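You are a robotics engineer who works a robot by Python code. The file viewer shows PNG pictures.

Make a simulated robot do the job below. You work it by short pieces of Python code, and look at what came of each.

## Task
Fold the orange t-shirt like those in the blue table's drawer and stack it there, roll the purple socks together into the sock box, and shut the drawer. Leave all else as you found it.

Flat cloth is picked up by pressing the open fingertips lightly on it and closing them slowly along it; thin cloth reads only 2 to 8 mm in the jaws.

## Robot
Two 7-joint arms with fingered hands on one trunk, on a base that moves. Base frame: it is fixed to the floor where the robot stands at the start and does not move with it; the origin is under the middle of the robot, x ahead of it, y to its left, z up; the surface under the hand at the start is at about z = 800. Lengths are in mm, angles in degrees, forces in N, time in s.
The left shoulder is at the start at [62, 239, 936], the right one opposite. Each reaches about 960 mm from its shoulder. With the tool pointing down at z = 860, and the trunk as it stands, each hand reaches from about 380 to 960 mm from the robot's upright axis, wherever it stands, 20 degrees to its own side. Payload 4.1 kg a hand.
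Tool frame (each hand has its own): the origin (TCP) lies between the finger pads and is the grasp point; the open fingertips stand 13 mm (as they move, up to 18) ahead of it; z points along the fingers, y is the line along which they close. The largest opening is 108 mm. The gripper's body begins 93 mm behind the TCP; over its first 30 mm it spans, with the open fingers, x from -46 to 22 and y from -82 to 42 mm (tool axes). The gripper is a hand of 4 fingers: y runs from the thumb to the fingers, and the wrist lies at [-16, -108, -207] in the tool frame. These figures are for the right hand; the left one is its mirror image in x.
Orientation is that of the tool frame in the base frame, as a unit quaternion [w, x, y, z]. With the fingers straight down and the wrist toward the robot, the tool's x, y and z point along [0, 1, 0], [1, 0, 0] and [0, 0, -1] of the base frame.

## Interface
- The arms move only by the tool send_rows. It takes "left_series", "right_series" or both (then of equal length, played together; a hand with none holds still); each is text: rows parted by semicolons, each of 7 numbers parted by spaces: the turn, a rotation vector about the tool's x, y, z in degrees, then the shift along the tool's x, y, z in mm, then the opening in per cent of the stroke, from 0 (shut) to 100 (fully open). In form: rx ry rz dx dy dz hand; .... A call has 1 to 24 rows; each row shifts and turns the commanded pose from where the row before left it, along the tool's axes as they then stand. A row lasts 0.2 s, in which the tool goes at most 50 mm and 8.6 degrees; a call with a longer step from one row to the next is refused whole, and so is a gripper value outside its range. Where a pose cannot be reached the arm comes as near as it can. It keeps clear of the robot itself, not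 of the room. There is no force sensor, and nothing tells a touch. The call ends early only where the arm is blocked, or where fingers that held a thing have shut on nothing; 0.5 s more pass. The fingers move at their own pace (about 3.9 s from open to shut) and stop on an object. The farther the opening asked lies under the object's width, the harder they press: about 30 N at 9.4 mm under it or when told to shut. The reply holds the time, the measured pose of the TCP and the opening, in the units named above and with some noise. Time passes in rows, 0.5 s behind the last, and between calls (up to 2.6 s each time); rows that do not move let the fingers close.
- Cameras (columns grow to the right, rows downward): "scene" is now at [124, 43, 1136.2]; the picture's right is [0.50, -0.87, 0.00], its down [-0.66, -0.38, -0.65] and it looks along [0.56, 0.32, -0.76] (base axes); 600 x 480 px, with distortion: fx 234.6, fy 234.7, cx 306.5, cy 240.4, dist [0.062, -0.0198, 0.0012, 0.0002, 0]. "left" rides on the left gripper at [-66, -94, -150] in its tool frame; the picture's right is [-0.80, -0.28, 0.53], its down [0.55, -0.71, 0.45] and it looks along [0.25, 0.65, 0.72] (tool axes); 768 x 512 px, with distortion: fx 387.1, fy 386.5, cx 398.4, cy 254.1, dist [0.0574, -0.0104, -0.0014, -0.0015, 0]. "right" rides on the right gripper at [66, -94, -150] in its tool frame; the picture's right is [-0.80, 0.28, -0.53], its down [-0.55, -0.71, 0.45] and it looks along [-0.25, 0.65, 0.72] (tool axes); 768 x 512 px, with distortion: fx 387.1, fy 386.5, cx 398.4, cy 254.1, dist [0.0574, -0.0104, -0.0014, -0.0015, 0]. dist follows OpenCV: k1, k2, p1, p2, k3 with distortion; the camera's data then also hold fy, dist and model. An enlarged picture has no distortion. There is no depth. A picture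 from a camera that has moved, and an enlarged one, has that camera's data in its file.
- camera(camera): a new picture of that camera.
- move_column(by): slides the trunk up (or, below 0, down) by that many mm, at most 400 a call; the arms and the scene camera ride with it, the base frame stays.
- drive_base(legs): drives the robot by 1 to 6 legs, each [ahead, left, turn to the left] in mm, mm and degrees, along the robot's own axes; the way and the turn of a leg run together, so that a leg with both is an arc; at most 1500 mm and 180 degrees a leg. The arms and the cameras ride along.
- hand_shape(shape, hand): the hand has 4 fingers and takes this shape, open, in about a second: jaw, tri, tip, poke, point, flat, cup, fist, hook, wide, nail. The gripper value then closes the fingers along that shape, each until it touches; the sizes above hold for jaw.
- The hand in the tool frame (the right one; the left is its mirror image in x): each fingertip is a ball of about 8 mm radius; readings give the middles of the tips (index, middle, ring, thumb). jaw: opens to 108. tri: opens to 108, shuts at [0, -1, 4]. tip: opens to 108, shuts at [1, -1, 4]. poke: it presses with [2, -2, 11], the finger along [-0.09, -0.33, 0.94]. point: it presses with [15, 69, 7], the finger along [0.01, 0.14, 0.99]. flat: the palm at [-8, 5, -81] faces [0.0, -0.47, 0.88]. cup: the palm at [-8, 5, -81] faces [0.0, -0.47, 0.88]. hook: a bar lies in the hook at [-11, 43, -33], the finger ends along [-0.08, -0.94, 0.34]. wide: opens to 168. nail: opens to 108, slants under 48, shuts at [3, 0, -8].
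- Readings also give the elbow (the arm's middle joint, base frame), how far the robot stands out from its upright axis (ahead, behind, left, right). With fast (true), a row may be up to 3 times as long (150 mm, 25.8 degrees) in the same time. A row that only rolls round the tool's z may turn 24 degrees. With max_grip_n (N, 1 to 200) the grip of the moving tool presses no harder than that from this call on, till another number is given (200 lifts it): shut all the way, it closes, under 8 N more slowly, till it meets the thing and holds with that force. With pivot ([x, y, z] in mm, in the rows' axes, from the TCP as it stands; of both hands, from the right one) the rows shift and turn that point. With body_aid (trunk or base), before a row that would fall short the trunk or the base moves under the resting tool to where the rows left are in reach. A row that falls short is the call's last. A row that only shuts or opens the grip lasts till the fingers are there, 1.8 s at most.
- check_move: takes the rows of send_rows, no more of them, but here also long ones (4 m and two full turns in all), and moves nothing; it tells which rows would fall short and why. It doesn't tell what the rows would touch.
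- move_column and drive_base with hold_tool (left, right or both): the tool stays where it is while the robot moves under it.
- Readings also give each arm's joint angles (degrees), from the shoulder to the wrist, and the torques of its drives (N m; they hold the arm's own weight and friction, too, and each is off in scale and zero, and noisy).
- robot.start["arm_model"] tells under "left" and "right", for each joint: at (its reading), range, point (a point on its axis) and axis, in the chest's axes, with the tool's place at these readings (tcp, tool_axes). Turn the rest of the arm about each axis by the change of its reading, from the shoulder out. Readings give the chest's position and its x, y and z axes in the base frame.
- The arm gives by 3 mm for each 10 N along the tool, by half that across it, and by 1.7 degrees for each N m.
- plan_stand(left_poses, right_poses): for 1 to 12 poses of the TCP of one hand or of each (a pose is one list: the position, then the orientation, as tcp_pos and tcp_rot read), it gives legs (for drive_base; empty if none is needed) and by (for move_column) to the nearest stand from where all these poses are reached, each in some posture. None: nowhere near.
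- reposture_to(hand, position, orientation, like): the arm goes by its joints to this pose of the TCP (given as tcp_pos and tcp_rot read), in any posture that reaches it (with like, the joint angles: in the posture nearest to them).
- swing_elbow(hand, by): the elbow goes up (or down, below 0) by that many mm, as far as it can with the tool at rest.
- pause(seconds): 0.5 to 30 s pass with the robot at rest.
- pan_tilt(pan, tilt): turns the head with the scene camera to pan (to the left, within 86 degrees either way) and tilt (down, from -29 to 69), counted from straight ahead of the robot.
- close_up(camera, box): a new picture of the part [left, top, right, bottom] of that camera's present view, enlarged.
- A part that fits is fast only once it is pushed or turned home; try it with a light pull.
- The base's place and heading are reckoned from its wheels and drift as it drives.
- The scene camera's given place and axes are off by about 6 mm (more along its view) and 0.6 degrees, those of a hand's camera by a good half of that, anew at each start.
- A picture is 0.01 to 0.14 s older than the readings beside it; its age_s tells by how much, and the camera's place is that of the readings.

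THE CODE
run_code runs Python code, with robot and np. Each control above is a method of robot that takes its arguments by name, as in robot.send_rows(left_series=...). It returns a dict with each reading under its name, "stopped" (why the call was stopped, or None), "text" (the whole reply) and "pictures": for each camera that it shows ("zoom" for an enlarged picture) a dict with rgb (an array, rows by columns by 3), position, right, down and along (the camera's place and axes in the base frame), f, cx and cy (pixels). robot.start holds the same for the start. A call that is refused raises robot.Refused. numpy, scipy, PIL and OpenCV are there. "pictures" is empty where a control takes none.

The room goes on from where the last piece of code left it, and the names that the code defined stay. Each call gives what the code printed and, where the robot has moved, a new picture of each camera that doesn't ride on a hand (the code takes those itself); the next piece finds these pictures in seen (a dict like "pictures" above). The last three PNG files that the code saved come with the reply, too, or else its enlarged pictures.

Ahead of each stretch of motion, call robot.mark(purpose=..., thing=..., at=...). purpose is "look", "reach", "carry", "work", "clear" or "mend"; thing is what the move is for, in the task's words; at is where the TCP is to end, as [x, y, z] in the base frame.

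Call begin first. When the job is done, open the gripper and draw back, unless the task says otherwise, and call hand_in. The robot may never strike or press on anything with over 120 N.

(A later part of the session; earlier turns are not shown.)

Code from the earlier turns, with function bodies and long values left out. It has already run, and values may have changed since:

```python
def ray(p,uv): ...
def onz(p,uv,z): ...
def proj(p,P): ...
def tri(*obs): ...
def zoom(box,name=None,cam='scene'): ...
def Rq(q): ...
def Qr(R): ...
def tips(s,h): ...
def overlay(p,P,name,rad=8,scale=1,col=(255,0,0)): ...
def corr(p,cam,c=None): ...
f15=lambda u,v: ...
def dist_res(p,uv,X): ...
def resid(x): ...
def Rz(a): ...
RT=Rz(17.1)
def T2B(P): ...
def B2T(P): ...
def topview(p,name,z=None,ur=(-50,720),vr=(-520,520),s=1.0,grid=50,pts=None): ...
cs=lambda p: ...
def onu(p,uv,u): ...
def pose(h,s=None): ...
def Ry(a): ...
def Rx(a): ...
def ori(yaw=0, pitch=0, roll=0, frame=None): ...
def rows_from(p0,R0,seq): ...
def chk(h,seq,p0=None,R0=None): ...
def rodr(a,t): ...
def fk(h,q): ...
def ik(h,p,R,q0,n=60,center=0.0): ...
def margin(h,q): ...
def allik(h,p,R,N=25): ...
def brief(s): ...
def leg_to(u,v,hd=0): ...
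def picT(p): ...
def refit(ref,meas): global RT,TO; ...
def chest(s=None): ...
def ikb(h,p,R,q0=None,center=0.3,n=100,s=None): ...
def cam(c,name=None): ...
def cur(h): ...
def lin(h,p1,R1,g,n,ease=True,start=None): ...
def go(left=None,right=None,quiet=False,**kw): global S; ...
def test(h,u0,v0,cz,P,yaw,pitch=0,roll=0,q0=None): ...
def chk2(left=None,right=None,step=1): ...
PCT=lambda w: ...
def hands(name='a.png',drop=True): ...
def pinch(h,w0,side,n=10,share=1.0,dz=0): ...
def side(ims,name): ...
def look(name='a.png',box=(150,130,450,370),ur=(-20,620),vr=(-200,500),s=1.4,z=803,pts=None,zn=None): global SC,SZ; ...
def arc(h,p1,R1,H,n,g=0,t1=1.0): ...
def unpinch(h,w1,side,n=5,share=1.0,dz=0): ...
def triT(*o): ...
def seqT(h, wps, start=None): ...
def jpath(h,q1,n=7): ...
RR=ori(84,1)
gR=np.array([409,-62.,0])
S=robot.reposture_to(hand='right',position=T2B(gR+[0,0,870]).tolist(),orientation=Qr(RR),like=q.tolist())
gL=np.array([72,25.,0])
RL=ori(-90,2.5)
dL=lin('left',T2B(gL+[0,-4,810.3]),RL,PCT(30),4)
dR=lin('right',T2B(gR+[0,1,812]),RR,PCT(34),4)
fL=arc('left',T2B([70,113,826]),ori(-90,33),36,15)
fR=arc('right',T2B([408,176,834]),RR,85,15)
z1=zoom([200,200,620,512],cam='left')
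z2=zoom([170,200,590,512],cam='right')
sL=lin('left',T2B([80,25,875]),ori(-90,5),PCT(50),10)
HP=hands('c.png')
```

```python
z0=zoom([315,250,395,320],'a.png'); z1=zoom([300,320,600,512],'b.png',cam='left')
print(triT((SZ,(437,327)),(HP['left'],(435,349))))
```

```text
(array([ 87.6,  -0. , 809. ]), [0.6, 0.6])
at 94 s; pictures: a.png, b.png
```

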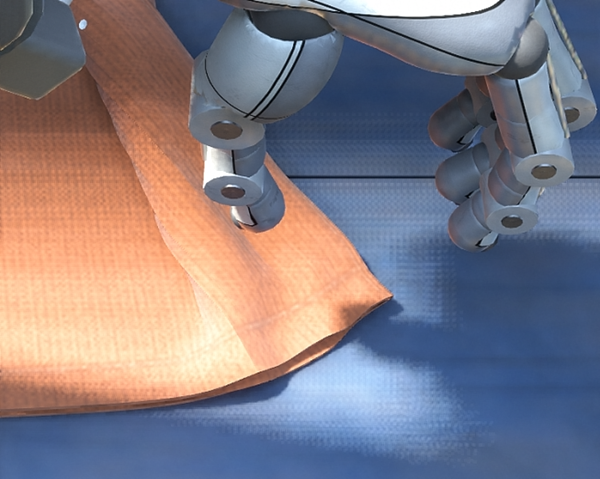

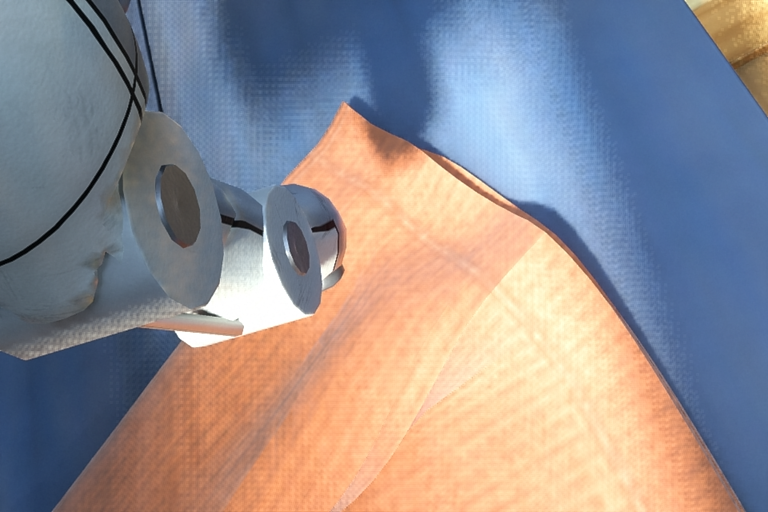

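```python
def curve3d(pa,ca,pb,cb):
    cb=np.array(cb,float); dense=np.concatenate([np.linspace(a,b,60) for a,b in zip(cb[:-1],cb[1:])]); out=[]
    vb=ray(pb,dense); base=pb['position']-pa['position']
    for uv in ca:
        va=ray(pa,uv)[0]; n=np.cross(va,base); n/=np.linalg.norm(n); i=np.argmin(np.abs(vb@n))
        X,r=tri((pa,uv),(pb,dense[i])); out.append(np.r_[B2T(X),r[0]])
    return np.array(out)
a0=cs(z0); a1=corr(z1,'left')
print('edge',curve3d(a1,[(345,102),(320,143),(290,180),(180,348),(120,425),(55,510)],a0,[(392,297),(345,232),(275,165),(190,50),(152,0)]))
print('ridge',curve3d(a1,[(545,230),(490,295),(440,380),(390,460),(345,508)],a0,[(255,372),(205,295),(165,240),(125,150),(85,60)]))
print('hem',curve3d(a1,[(420,148),(480,183),(545,228),(600,290),(660,375),(735,510)],a0,[(392,297),(340,333),(255,374),(170,402),(80,411),(0,415)]))
topview(HP['right'],'a.png',z=810,ur=(150,560),vr=(0,320),s=2,grid=20)
```

```text
edge [[ 84.8   6.3 819.8   0. ]
 [ 98.4   6.  809.4   0. ]
 [108.8  10.9 810.    0. ]
 [141.5  39.6 821.    0. ]
 [160.3  48.5 821.7   0. ]
 [183.2  57.1 818.8   0. ]]
ridge [[ 26.5 105.3 951.1   0. ]
 [ 33.3 105.1 945.2   0. ]
 [ 49.4  99.7 917.3   0. ]
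 [ 78.5  91.  869.4   0. ]
 [ 94.   90.6 856.3   0. ]]
hem [[ 76.9  17.3 804.    0. ]
 [ 65.9  34.  808.8   0. ]
 [ 56.6  50.  811.6   0. ]
 [ 52.8  63.9 808.4   0. ]
 [ 51.3  79.3 800.9   0. ]
 [ 51.4 101.2 795.3   0.1]]
at 94 s; pictures: a.png
```

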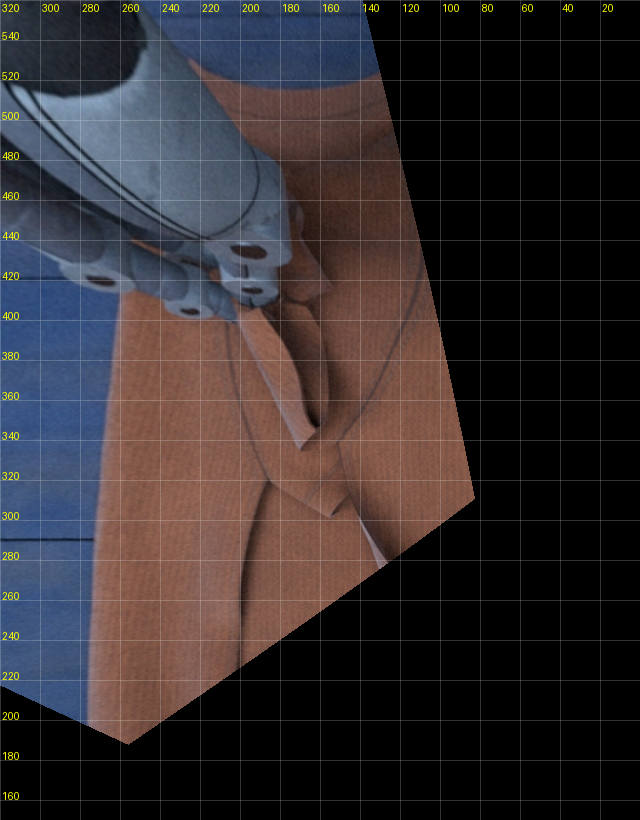

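```python
robot.mark(purpose='work',thing='orange t-shirt, smoothing the right sleeve',at=T2B([400,205,833]).round().tolist())
RsR=ori(84,10)
uR=unpinch('right',36,+1,6,share=0.8,dz=2)
sR=uR+seqT('right',[((403,160,858),RsR,50,3),((398,104+0,845),RsR,50,0+2)][:1]+[((398,158,850),RsR,50,1),((398,160,833),RsR,50,2),((400,195,833),RsR,50,3),((404,215,833),RsR,50,2)],start=uR[-1])
print(chk2(right=sR+seqT('right',[((400,205,833),RsR,50,1)],start=sR[-1])))
# thumb track
for p,R,g in sR[5:]: print(B2T(p+R@[-2,-(g*1.08/2+8),3]))
```

```text
every row is in reach
[408.8 164.3 832.5]
[405.9 147.5 838. ]
[403.8 137.7 843.7]
[401.6 128.  849.3]
[396.6 126.  841.3]
[396.6 127.  832.8]
[396.6 128.  824.3]
[397.3 139.7 824.3]
[398.  151.3 824.3]
[398.6 163.  824.3]
[400.6 173.  824.3]
[402.6 183.  824.3]
at 94 s; pictures: scene
```

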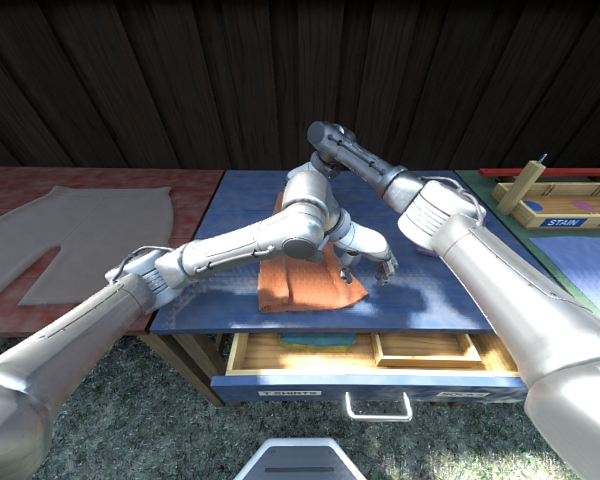

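```python
sR=uR+seqT('right',[((403,160,856),RsR,50,3),((398,160,833),RsR,50,2),((398,205,833),ori(80,10),50,4),((398,252,832),ori(72,10),50,4)],start=uR[-1])
t=chk2(right=sR); print(t)
if 'every' in t:
    go(right=sR); HP=hands('c.png')
```

```text
every row is in reach
  right off [-0.3  0.1  1.3] 0.4
t 98.8 stopped None base [-51.8, 254.9, 16.5] inT [-372.3  169.1] chest z 1088.9
  left T [ 80.   24.  876.7] w 50.8 q [58.1, 19.9, -51.4, 122.7, 64.7, -77.4, 9.0] elb [ 49. 452. 919.]
  right T [397.7 252.1 833.3] w 47.8 q [71.1, 19.2, -50.8, 64.1, 83.6, -55.9, -25.8] elb [ 85. -88. 999.]
at 99 s; pictures: scene, c.png
```

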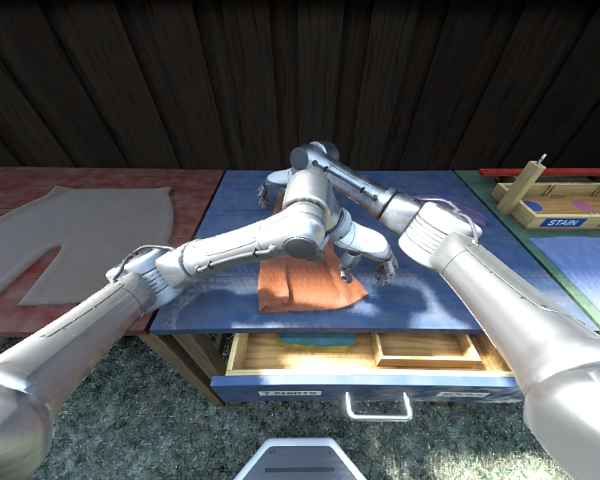

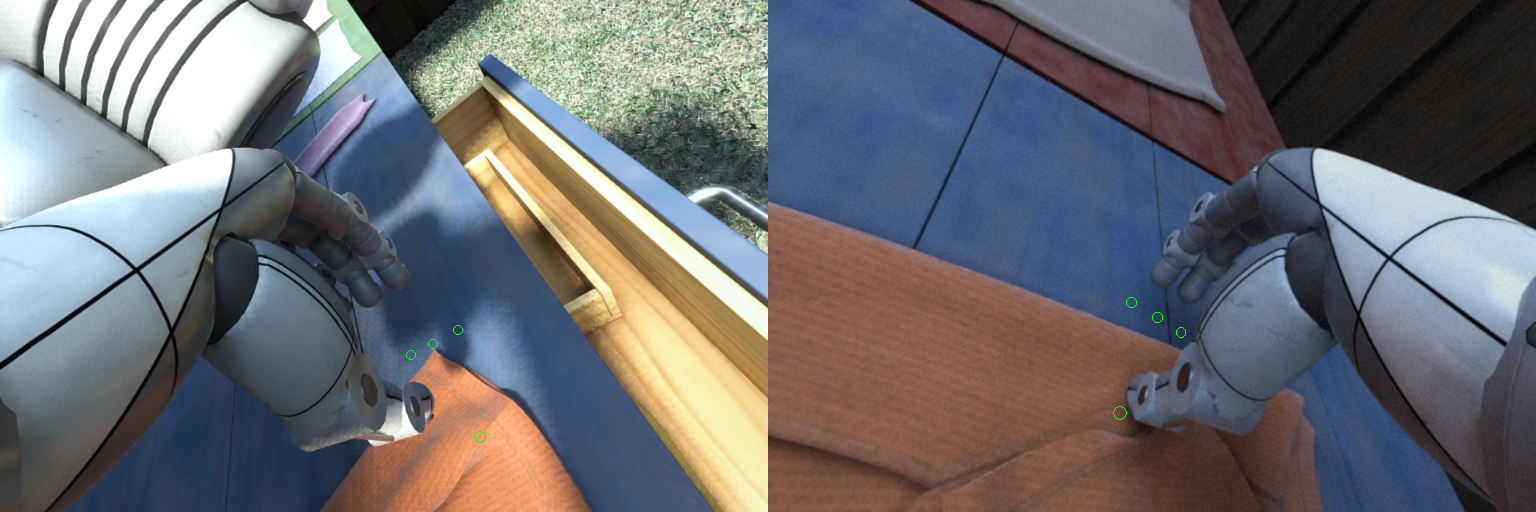

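```python
robot.mark(purpose='mend',thing='orange t-shirt, right hem corner',at=T2B([120,40,826]).round().tolist())
sR=seqT('right',[((405,235,880),ori(70,8),50,2),((430,-70,910),ori(35,3),50,10)])
E=np.array([128,27.,0]); n=np.array([0.5,-0.866,0]); Rs=ori(-60,-30)
sL=[cur('left')+(PCT(50),)]*6+seqT('left',[(E+8*n+[0,0,862],ori(-62,-26),34,8)])
print(chk2(sL,sR))
go(left=sL,right=sR)
_=look(zn='b.png'); HP=hands('c.png'); print(B2T(tips(S,'left')))
```

```text
Traceback (most recent call last):
  File "code51", line 6, in <module>
    print(chk2(sL,sR))
          ~~~~^^^^^^^
  File "code25", line 8, in chk2
    return '\n'.join(l for l in robot.check_move(**a)['text'].split('\n') if 'fingertips' not in l)
                                ~~~~~~~~~~~~~~~~^^^^^
Refused: give rows for one hand, or as many for the one as for the other
at 99 s; pictures: none, as the robot has not moved
```

```python
def chk2(left=None,right=None):
    seqs={h:s for h,s in (('left',left),('right',right)) if s}; N=max(len(s) for s in seqs.values()); a={}
    idx=list(range(N)) if N<=24 else sorted(set(np.linspace(1,N-1,24).round().astype(int)))
    for h,s in seqs.items():
        s=list(s)+[s[-1]]*(N-len(s)); a[h+'_series']=rows_from(*cur(h),[s[i] for i in idx])
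    return '\n'.join(l for l in robot.check_move(**a)['text'].split('\n') if 'fingertips' not in l)
def safe(left=None,right=None,**kw):
    t=chk2(left,right)
    if 'every row' not in t: print('NOT MOVED:',t); return False
    go(left=left,right=right,**kw); return not S['stopped']
if safe(sL,sR):
    _=look(zn='b.png'); HP=hands('c.png'); print(B2T(tips(S,'left')))
```

```text
left off [-0.5 -2.   1.4] 0.1
  right off [ 0.8 -0.2  1. ] 0.3
t 102.9 stopped None base [-51.8, 254.9, 16.5] inT [-372.3  169.1] chest z 1088.6
  left T [131.5  18.1 863.4] w 31.9 q [77.3, 12.3, -61.9, 100.1, 71.6, -94.7, 35.2] elb [  89.  364. 1021.]
  right T [430.8 -70.2 911. ] w 47.8 q [66.4, 50.8, -48.7, 81.7, 75.2, -61.7, 5.4] elb [  27. -285. 1049.]
[[134.   -3.4 848.4]
 [150.5   4.4 848.9]
 [167.1  11.3 852.5]
 [121.8  39.5 871.4]]
at 103 s; pictures: scene, b.png, a.png, c.png
```

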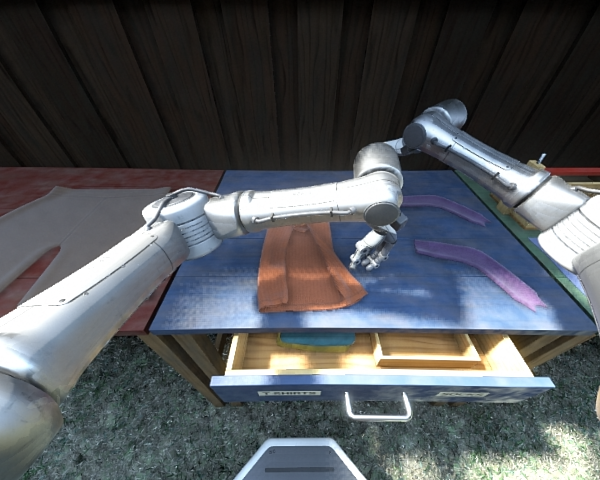

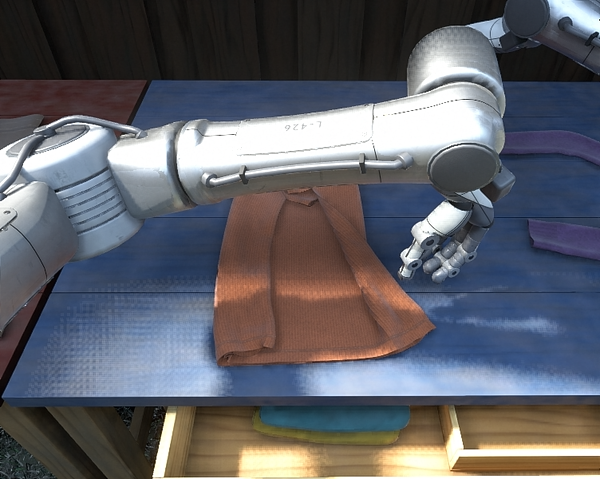

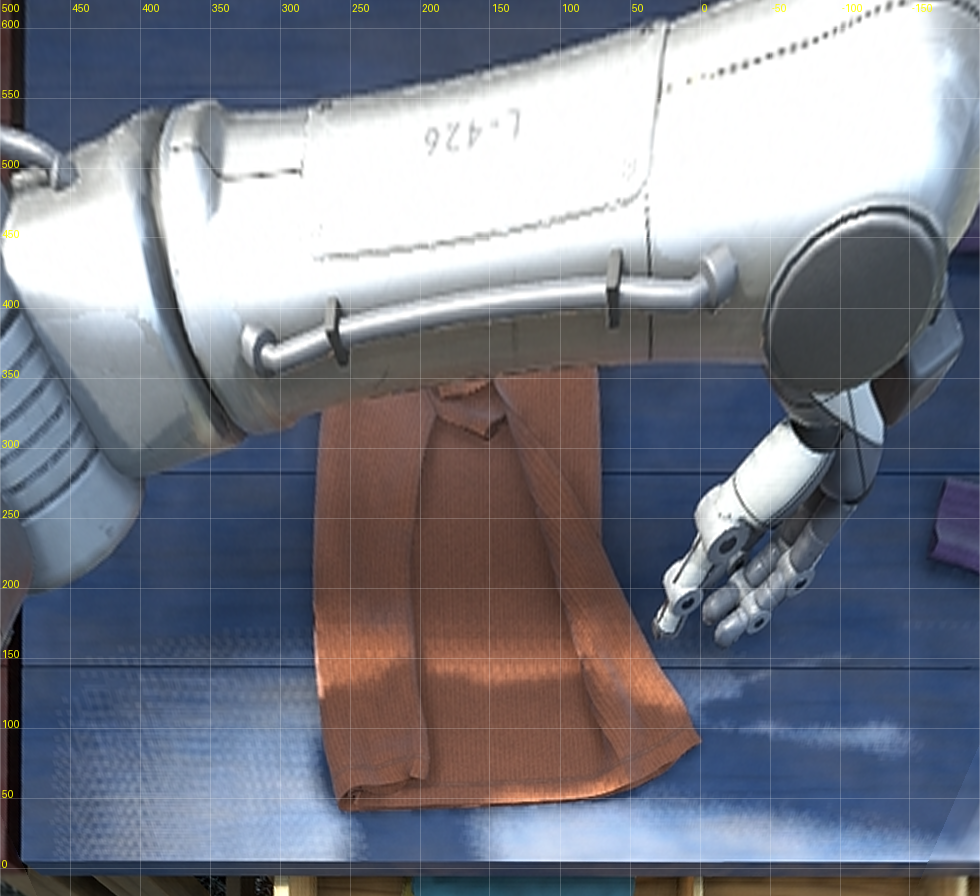

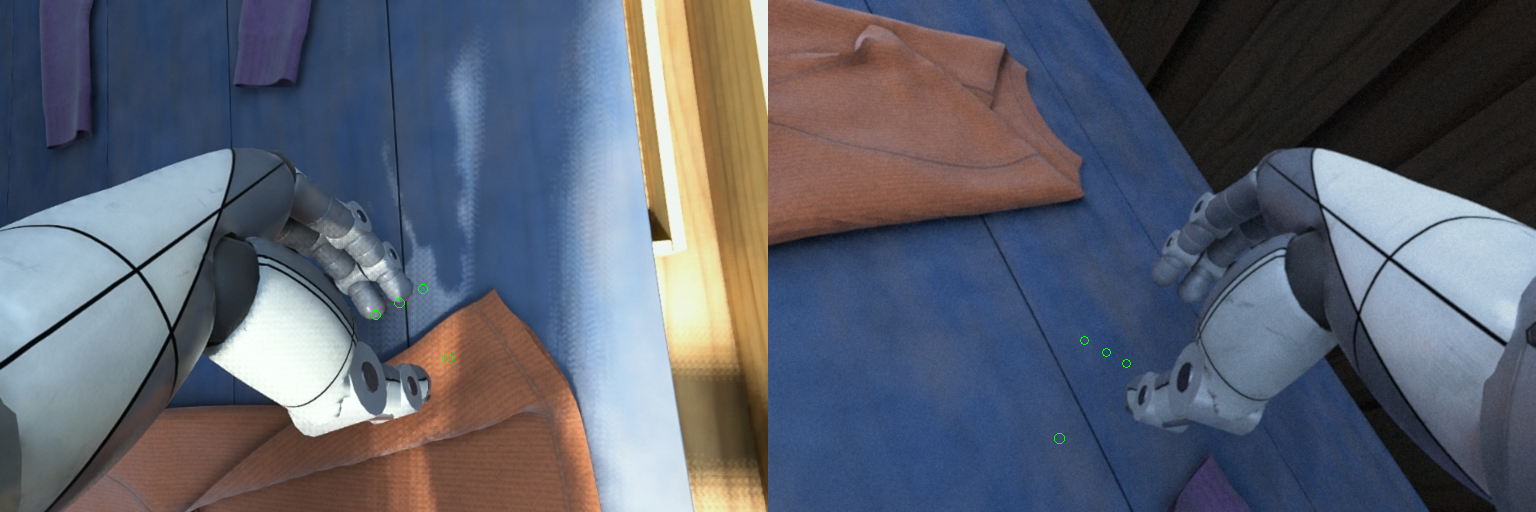

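```python
z2=zoom([330,260,600,440],'a.png',cam='left'); a2=corr(z2,'left')
ce=[(494,290),(470,304),(440,325),(408,347),(384,362)]
print(curve3d(HP['left'],ce,a0,[(392,297),(345,232),(275,165),(190,50),(152,0)]))
print(triT((HP['left'],(494,290)),(a0,(392,297)),(a1,(345,102))))
print(curve3d(HP['left'],[(545,403),(500,418),(450,435),(400,447),(340,460),(280,478)],SZ,[(392,342),(375,320),(360,290),(345,255),(325,210)]))
topview(HP['right'],'b.png',z=810,ur=(300,580),vr=(0,320),s=2,grid=20)
```

```text
[[ 90.4   0.2 805.5   0. ]
 [104.6   7.5 807.3   0.1]
 [123.3  19.1 809.1   0.1]
 [145.6  32.  805.6   0.1]
 [161.3  40.6 807.6   0.1]]
(array([ 89.2,  -0.5, 806.9]), [1.2, 1.3, 1.2])
[[ 69.   60.1 814.3   0. ]
 [ 93.2  70.4 808.5   0.1]
 [122.1  81.  809.3   0.1]
 [153.7  90.1 807.7   0. ]
 [195.3 100.8 806.6   0.1]
 [238.8 113.7 809.3   0. ]]
at 103 s; pictures: a.png, b.png
```

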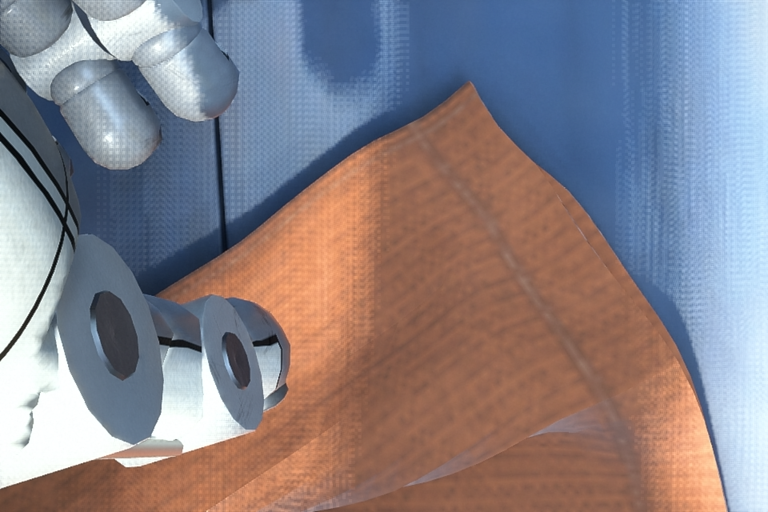

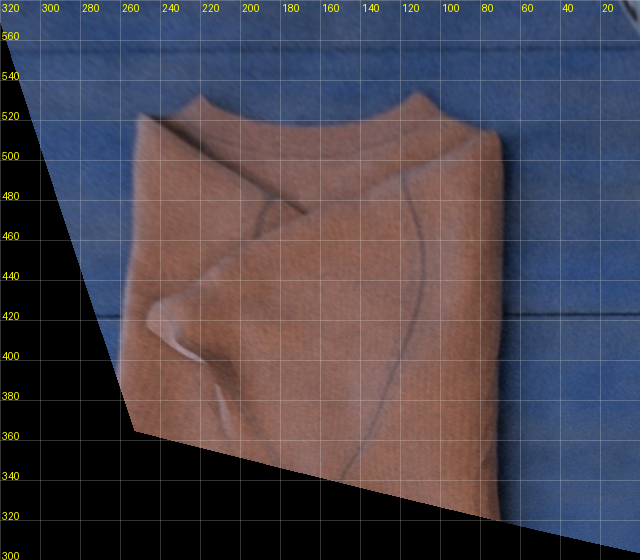

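```python
def dcurve(uv,c):
    c=np.array(c,float); d=np.concatenate([np.linspace(a,b,200) for a,b in zip(c[:-1],c[1:])]); return np.linalg.norm(d-uv,axis=1).min()
z3=zoom([315,235,395,315],'a.png'); a3=cs(z3)
c0=[(392,297),(345,232),(275,165),(190,50),(152,0)]; c1=[(345,102),(320,143),(290,180),(180,348),(120,425),(55,510)]
for uv in [(471,82),(420,120),(350,155),(290,200),(225,252),(160,292)]:
    print(uv,[(z,round(dcurve(proj(a0,onz(a2,uv,z))[0],c0)),round(dcurve(proj(a1,onz(a2,uv,z))[0],c1))) for z in (802,806,810,815,820)],B2T(onz(a2,uv,808)))
```

```text
(471, 82) [(802, 3, 14), (806, 2, 5), (810, 7, 4), (815, 13, 15), (820, 19, 26)] [[ 89.7  -0.6 808. ]]
(420, 120) [(802, 8, 16), (806, 3, 7), (810, 2, 2), (815, 8, 14), (820, 14, 26)] [[100.5   6.4 808. ]]
(350, 155) [(802, 7, 12), (806, 2, 4), (810, 3, 5), (815, 9, 17), (820, 15, 28)] [[115.5  12.9 808. ]]
(290, 200) [(802, 6, 15), (806, 1, 6), (810, 4, 3), (815, 10, 14), (820, 16, 26)] [[129.1  21.7 808. ]]
(225, 252) [(802, 6, 20), (806, 1, 11), (810, 4, 2), (815, 10, 10), (820, 16, 22)] [[144.4  32.2 808. ]]
(160, 292) [(802, 8, 23), (806, 3, 13), (810, 2, 4), (815, 8, 8), (820, 14, 21)] [[160.   40.5 808. ]]
at 103 s; pictures: a.png
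```

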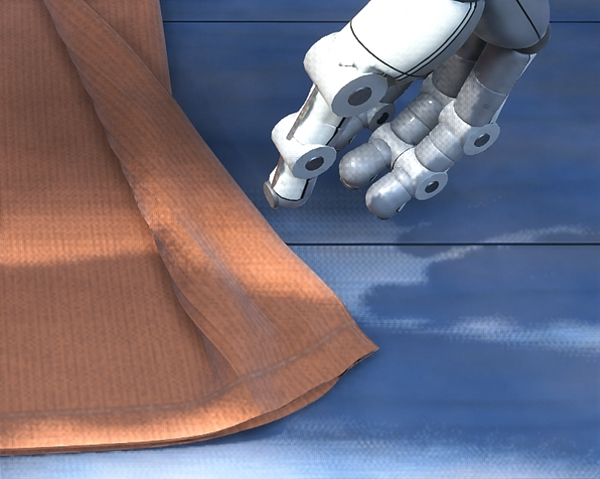

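```python
E=np.array([130.5,22.5,0]); n=np.array([0.53,-0.848,0]); Rs=ori(-58,-28)
ft=np.array(S['left_fingertips']); fm=(ft[0]+ft[1])/2; off=(Rs@fm)@RT; print(off, ft)
bias=B2T(pose('left')[0])-B2T(cur('left')[0]); print(bias)
def fing(d,z): return E+d*n+[0,0,z]-off-bias
sL=seqT('left',[(fing(16,825),Rs,32,2),(fing(14,808),Rs,32,2),(fing(-3,808),Rs,32,3),(fing(-14,815),Rs,32,3)])
if safe(sL):
    print(B2T(tips(S,'left'))); z3=zoom([315,235,395,315],'a.png'); z2=zoom([280,220,600,440],'b.png',cam='left')
```

```text
[ 11.6 -16.4 -15.4] [[ -7.9  24.7   4.6]
 [ 10.3  25.2   3.8]
 [ 28.2  25.2  -0.2]
 [  1.5 -24.6   3.1]]
[-0.5 -2.   1.4]
  left off [-0.  -2.2  0.9] 0.2
t 105.4 stopped None base [-51.8, 254.9, 16.5] inT [-372.3  169.1] chest z 1088.6
  left T [111.9  50.5 829.9] w 30.7 q [72.6, 15.5, -64.2, 106.6, 69.2, -95.7, 41.1] elb [ 84. 393. 995.]
  right T [429.9 -70.  910.6] w 47.8 q [66.2, 50.8, -48.7, 81.9, 75.2, -61.7, 5.5] elb [  27. -286. 1049.]
[[115.1  30.4 815.7]
 [130.5  38.4 815.5]
 [146.4  47.3 818.5]
 [100.4  70.2 838.1]]
at 105 s; pictures: scene, a.png, b.png
```

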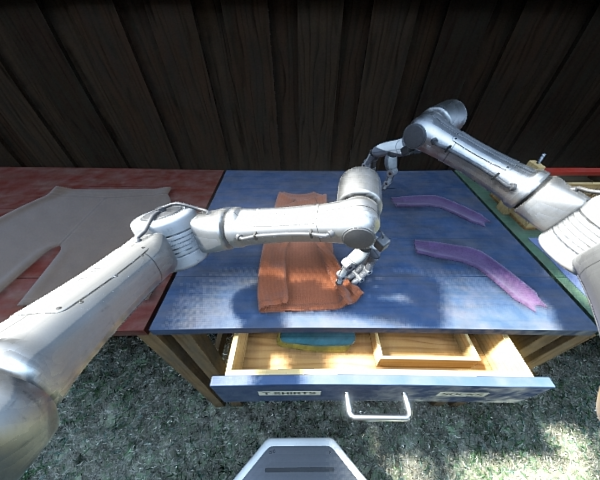

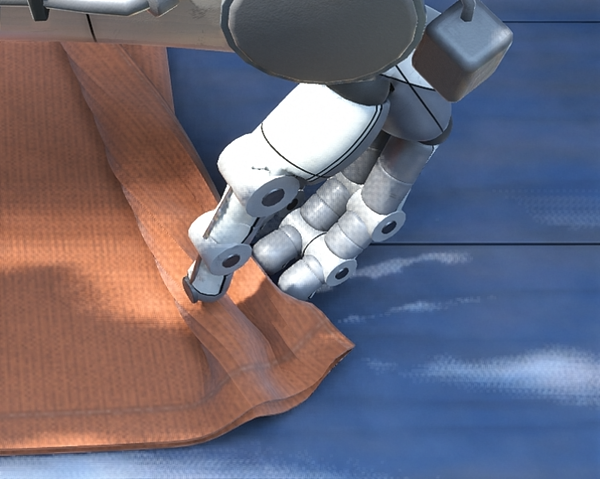

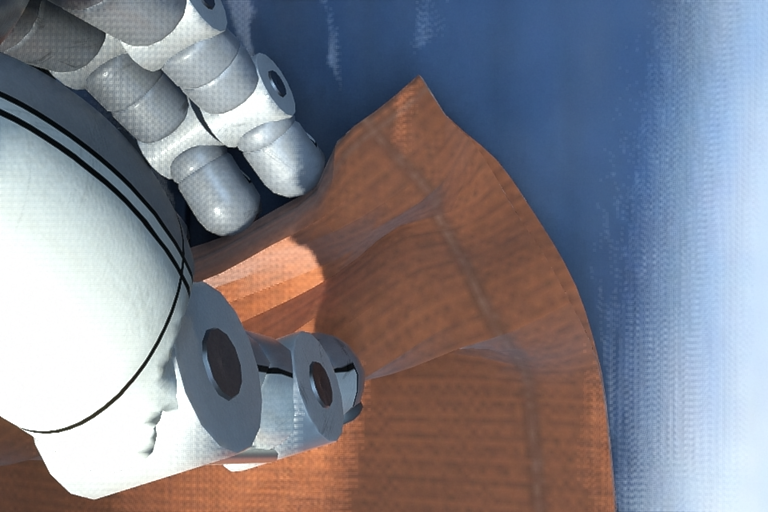

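```python
R2=ori(-58,4); off2=(R2@fm)@RT
P1=E-16*n+[0,0,822]-off2-bias; print(P1)
sL=seqT('left',[(P1,R2,31,5)])
p=sL[-1][0]
sL+=[(p+RT@n*(6*i/6),R2,PCT(31*(1-i/6))) for i in range(1,7)]; sL+=[sL[-1]]
if safe(sL):
    print(B2T(tips(S,'left'))); z3=zoom([305,235,385,315],'a.png'); z2=zoom([280,220,600,440],'b.png',cam='left')
```

```text
[108.1  58.7 823. ]
  left off [-0.  -1.3  1.5] 0.1
t 108.3 stopped None base [-51.8, 254.9, 16.5] inT [-372.3  169.1] chest z 1088.6
  left T [111.3  52.3 824.5] w 0.0 q [56.2, 25.4, -64.9, 126.1, 37.7, -76.5, 43.5] elb [ 39. 488. 913.]
  right T [429.9 -70.  910.6] w 47.8 q [66.2, 50.8, -48.7, 81.8, 75.2, -61.7, 5.4] elb [  27. -286. 1049.]
[[107.5  41.  819.8]
 [122.5  54.2 820.6]
 [136.   66.4 824.4]
 [106.   55.7 820. ]]
at 109 s; pictures: scene, a.png, b.png
```

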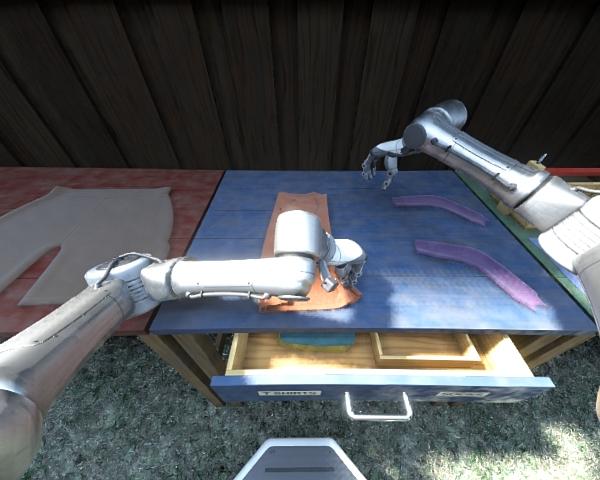

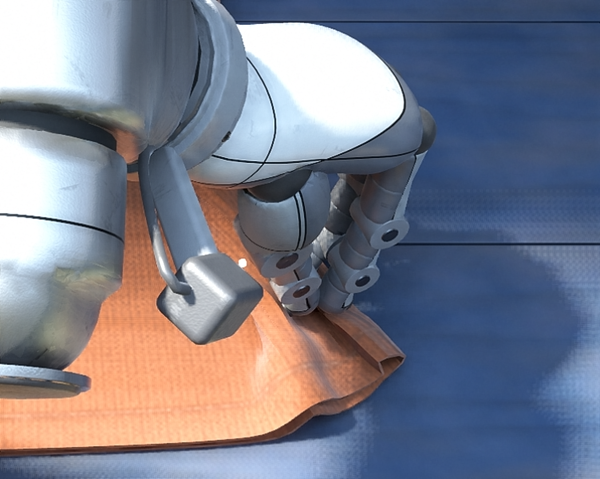

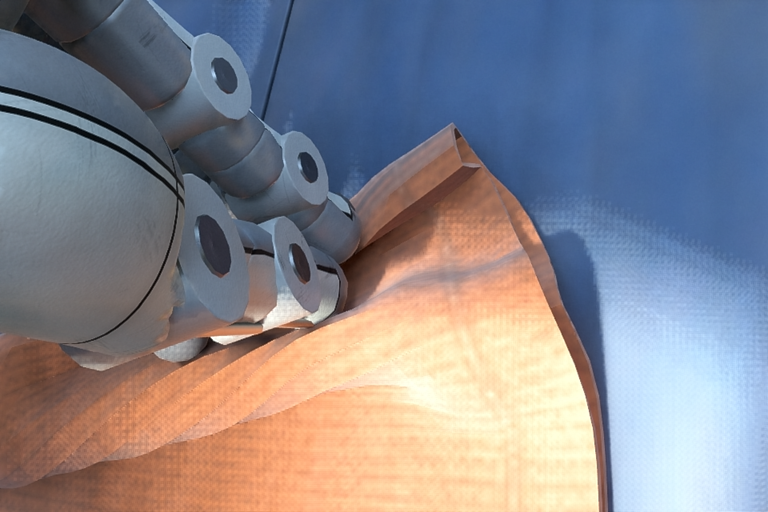

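```python
sL=seqT('left',[((104,54,850),R2,0,3)])
if safe(sL):
    z3=zoom([305,235,385,315],'a.png'); z2=zoom([260,200,640,500],'b.png',cam='left')
```

```text
left off [-0.2 -1.1  0.9] 0.1
t 111.9 stopped None base [-51.8, 254.9, 16.5] inT [-372.3  169.1] chest z 1088.6
  left T [103.8  52.9 850.9] w 0.0 q [58.4, 25.4, -63.0, 128.6, 40.2, -79.5, 45.3] elb [ 48. 484. 927.]
  right T [429.9 -70.  910.6] w 47.8 q [66.2, 50.8, -48.7, 81.8, 75.2, -61.7, 5.4] elb [  27. -286. 1049.]
at 112 s; pictures: scene, a.png, b.png
```

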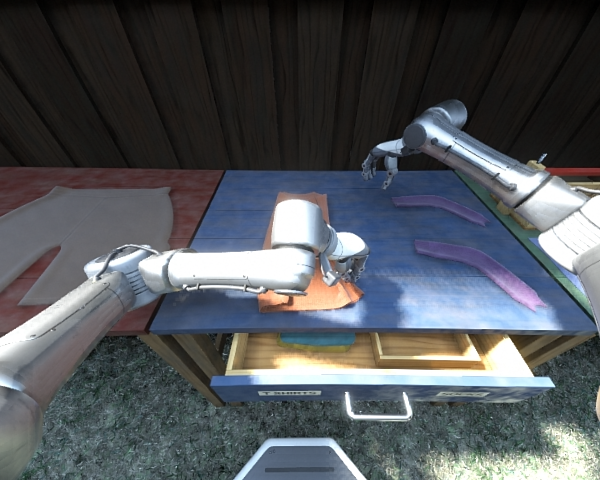

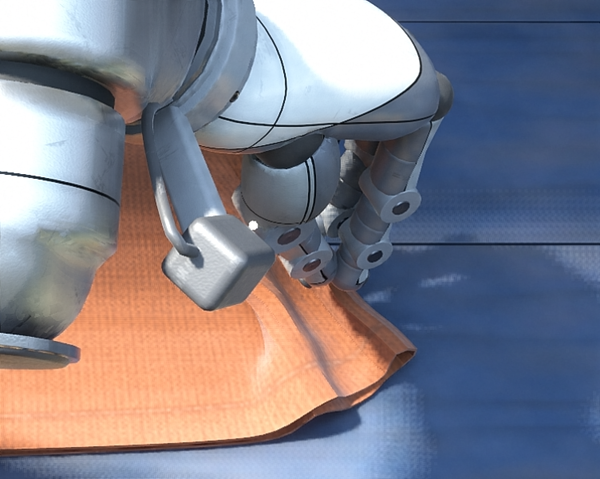

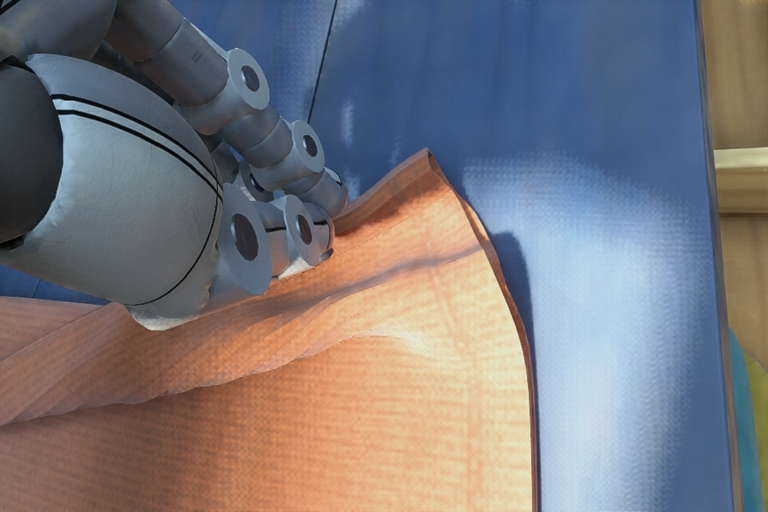

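```python
a3=cs(z3); a2=corr(z2,'left')
print('corner',triT((a3,(414,350)),(a2,(427,149))))
print(curve3d(a2,[(400,166),(370,187),(345,206)],a3,[(414,350),(385,318),(355,291)]))
print('hem',curve3d(a2,[(450,185),(480,225),(500,280),(520,330),(533,400)],a3,[(414,350),(383,382),(340,398),(312,412),(280,432),(200,443),(100,449)]))
print(B2T(onz(a2,[(122,303),(60,345),(0,372),(0,425),(200,388),(370,336)],812)))
z4=zoom([330,130,480,260],'a.png',cam='left'); z5=zoom([0,150,300,400],'b.png',cam='right'); HP=hands('c.png')
```

```text
corner (array([ 86.1,  10.2, 810.5]), [1.2, 1.2])
[[ 86.8  23.5 827.4   0. ]
 [ 94.9  30.8 829.1   0. ]
 [111.2  31.3 815.1   0.8]]
hem [[ 84.3  16.3 796.5   0.1]
 [ 67.7  35.1 808.4   0. ]
 [ 60.6  51.1 808.    0. ]
 [ 56.2  63.  802.1   0. ]
 [ 52.3  80.3 800.5   0. ]]
[[209.4  68.9 812. ]
 [238.1  87.8 812. ]
 [271.2 102.2 812. ]
 [257.3 120.7 812. ]
 [157.6  93.5 812. ]
 [ 96.9  71.  812. ]]
at 112 s; pictures: a.png, b.png, c.png
```

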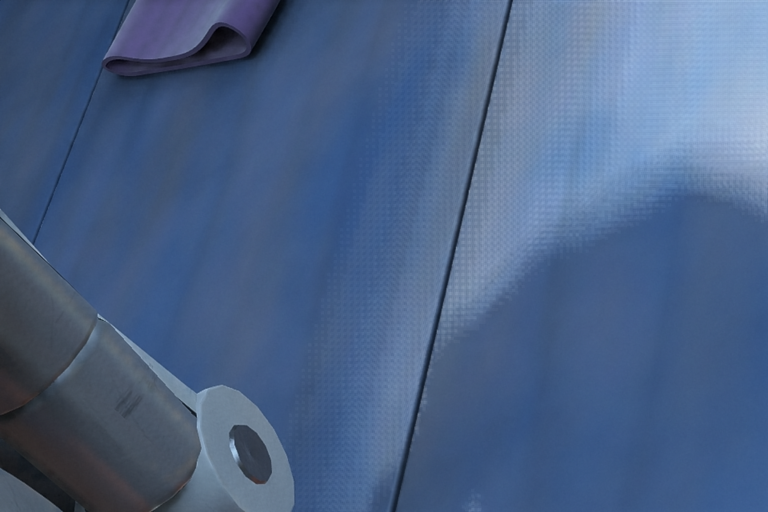

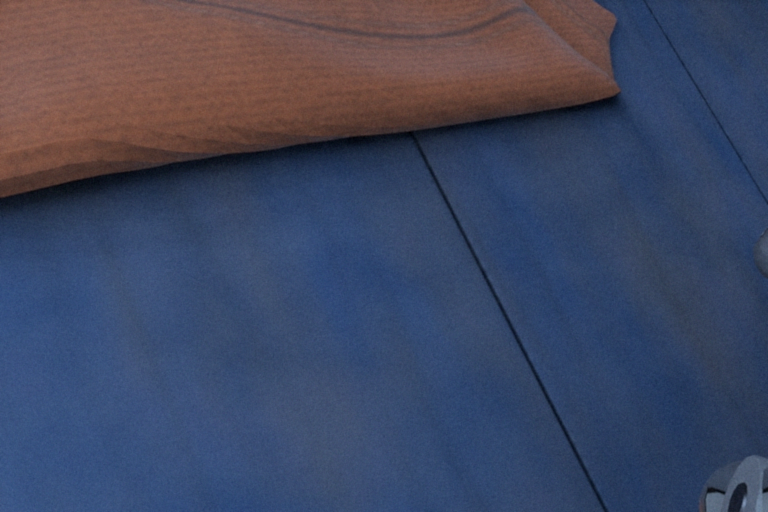

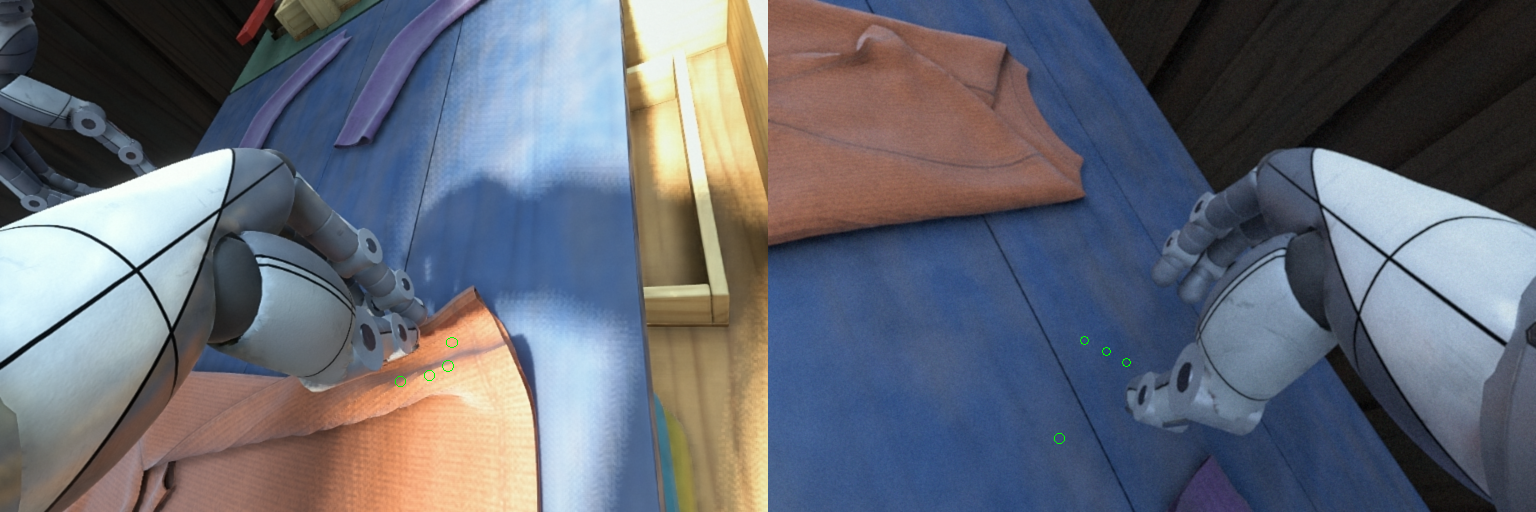

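```python
R3=ori(-65,1.5); G=np.array([90,53.,0])
sL=seqT('left',[(G+[4,1,850],R3,44,7),(G+[0,1,825],R3,44,2),(G+[0,1,810.5],R3,44,2)])
if safe(sL):
    print(B2T(tips(S,'left')))
    go(left=pinch('left',44,-1,n=11,share=0.7)); print(S['left_fingertips'])
    z3=zoom([305,235,385,315],'a.png'); z2=zoom([260,200,640,500],'b.png',cam='left')
```

```text
left off [-0.7 -1.3  4.1] 0.2
t 114.4 stopped None base [-51.8, 254.9, 16.5] inT [-372.3  169.1] chest z 1088.9
  left T [ 89.3  52.7 814.6] w 43.5 q [56.7, 25.7, -66.0, 127.0, 42.2, -75.4, 38.3] elb [ 40. 489. 916.]
  right T [429.5 -69.8 911.3] w 47.8 q [66.2, 50.8, -48.7, 81.8, 75.2, -61.7, 5.4] elb [  27. -286. 1049.]
[[ 93.2  22.9 811.8]
 [110.4  30.3 810.1]
 [127.1  37.1 814.2]
 [ 78.6  81.5 810.5]]
  left off [-0.3 -1.9  3.4] 0.4
t 117.3 stopped None base [-51.9, 254.9, 16.5] inT [-372.4  169.1] chest z 1088.7
  left T [ 83.2  66.1 813.9] w 7.2 q [55.5, 27.5, -65.8, 129.4, 41.9, -75.4, 38.3] elb [ 34. 503. 913.]
  right T [429.7 -69.8 910.8] w 47.8 q [66.2, 50.8, -48.7, 81.7, 75.3, -61.7, 5.3] elb [  27. -285. 1048.]
[[-2.6, 12.9, 3.4], [10.6, 8.5, 2.9], [27.1, 6.8, -0.5], [-1.5, -2.5, 0.0]]
at 118 s; pictures: scene, a.png, b.png
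```

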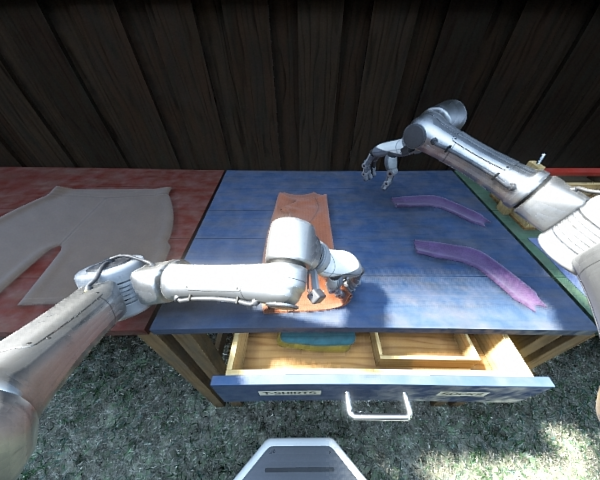

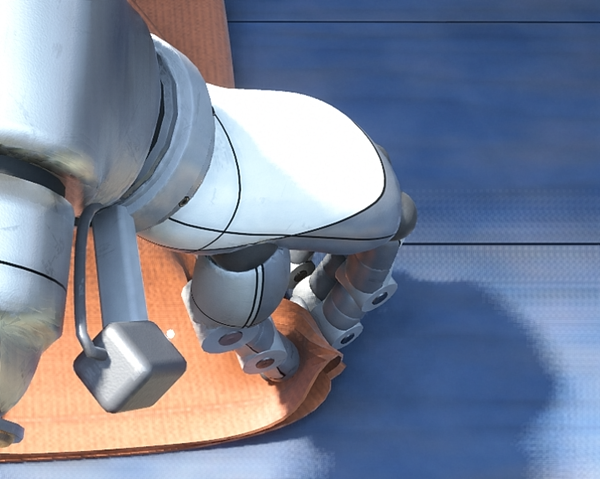

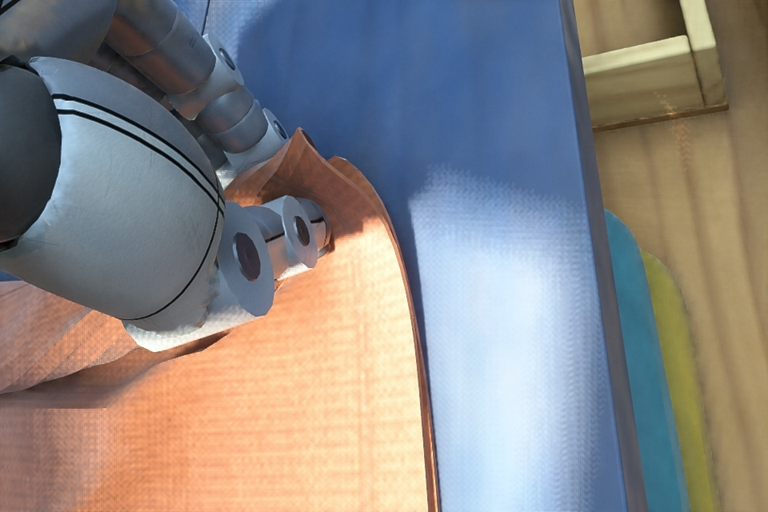

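```python
robot.mark(purpose='work',thing='orange t-shirt, right hem corner',at=T2B([72,105,828]).round().tolist())
sL=seqT('left',[((76,72,840),ori(-75,12),0,3),((72,92,842),ori(-88,28),0,3)])
if safe(sL):
    z3=zoom([285,235,385,325],'a.png'); z2=zoom([200,160,640,500],'b.png',cam='left'); _=look('c.png')
```

```text
left off [-0.1 -0.9  1. ] 0.1
t 119.7 stopped None base [-51.8, 254.9, 16.5] inT [-372.3  169.1] chest z 1090.0
  left T [ 71.9  91.1 843. ] w 6.4 q [47.4, 43.4, -61.0, 132.8, 61.1, -36.8, 3.1] elb [-17. 610. 920.]
  right T [430.3 -69.7 910.7] w 47.8 q [66.2, 50.7, -48.7, 81.6, 75.2, -61.6, 5.3] elb [  27. -285. 1049.]
at 120 s; pictures: scene, a.png, b.png, c.png
```

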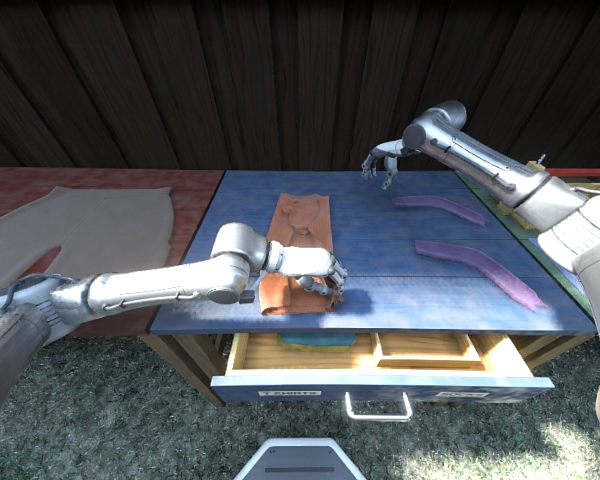

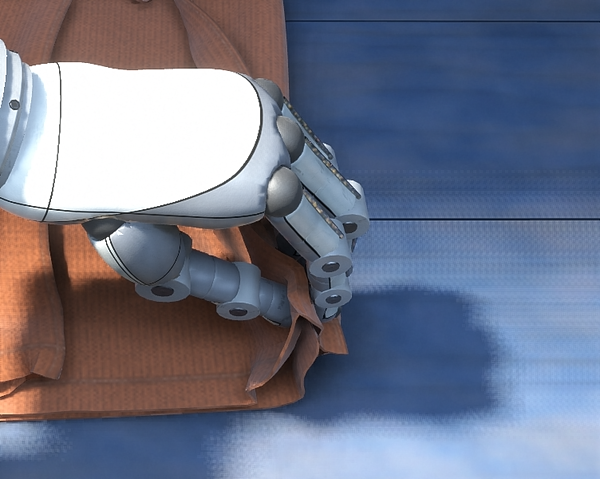

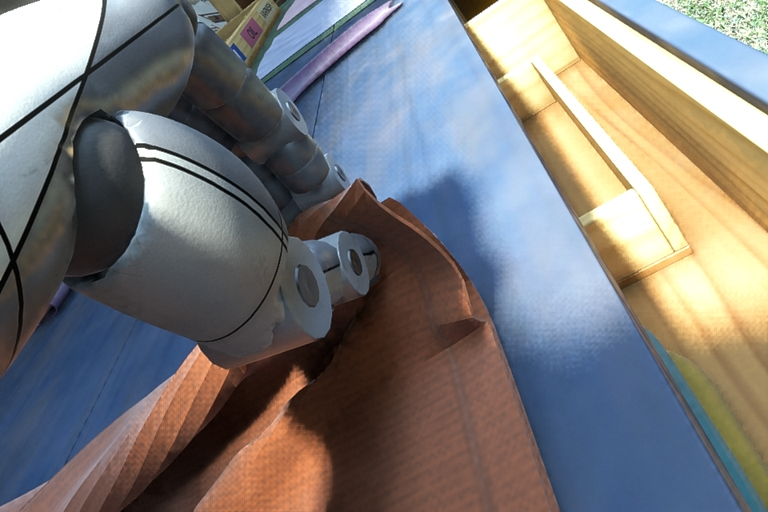

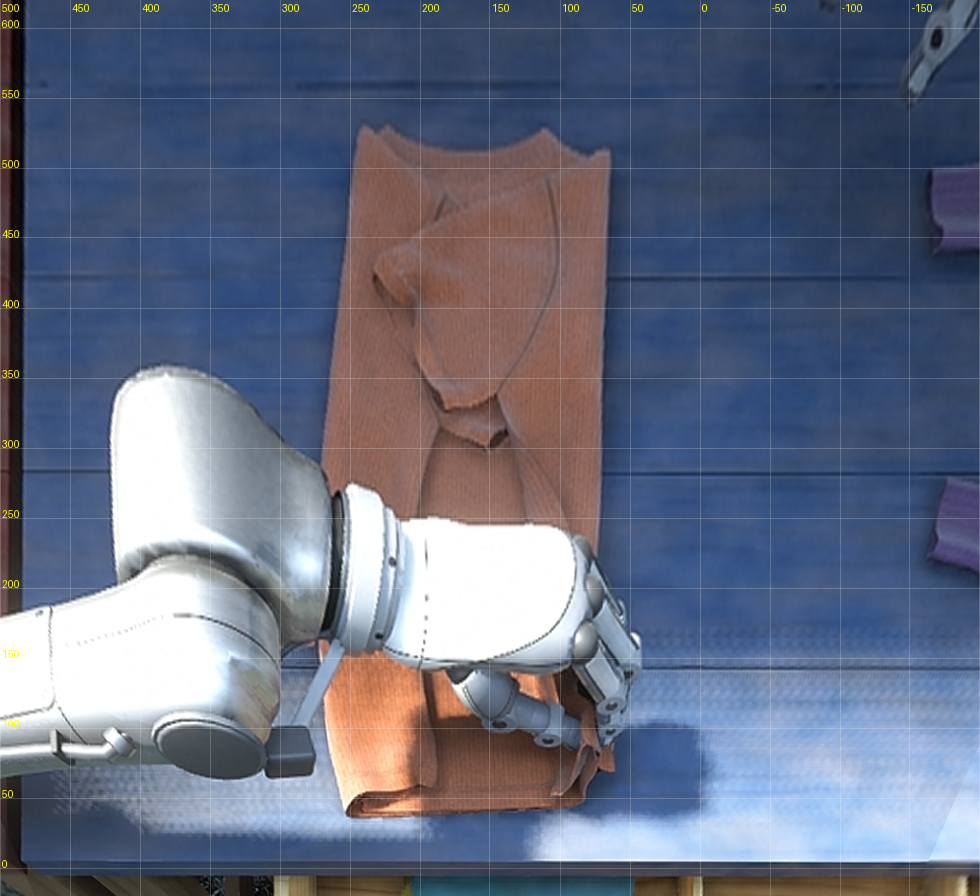

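```python
R36=ori(-90,36)
sL=seqT('left',[((72,98,835),R36,0,2),((72,106,824),R36,0,2),((72,107,825),R36,10,1),((72,112,825),R36,20,2),((72,140,829),R36,26,3),((100,190,880),ori(-80,25),40,4)])
if safe(sL):
    z3=zoom([255,235,375,335],'a.png'); z2=zoom([200,100,640,440],'b.png',cam='left'); _=look('c.png')
```

```text
left off [-0.6 -1.2  0.9] 0.1
t 124.0 stopped None base [-51.8, 254.9, 16.5] inT [-372.3  169.1] chest z 1090.0
  left T [ 99.4 188.8 880.9] w 40.3 q [48.8, 60.3, -56.4, 138.6, 68.1, -34.0, 6.2] elb [-53. 690. 995.]
  right T [430.3 -69.1 910.9] w 47.8 q [66.2, 50.7, -48.8, 81.6, 75.2, -61.6, 5.3] elb [  27. -285. 1049.]
at 124 s; pictures: scene, a.png, b.png, c.png
```

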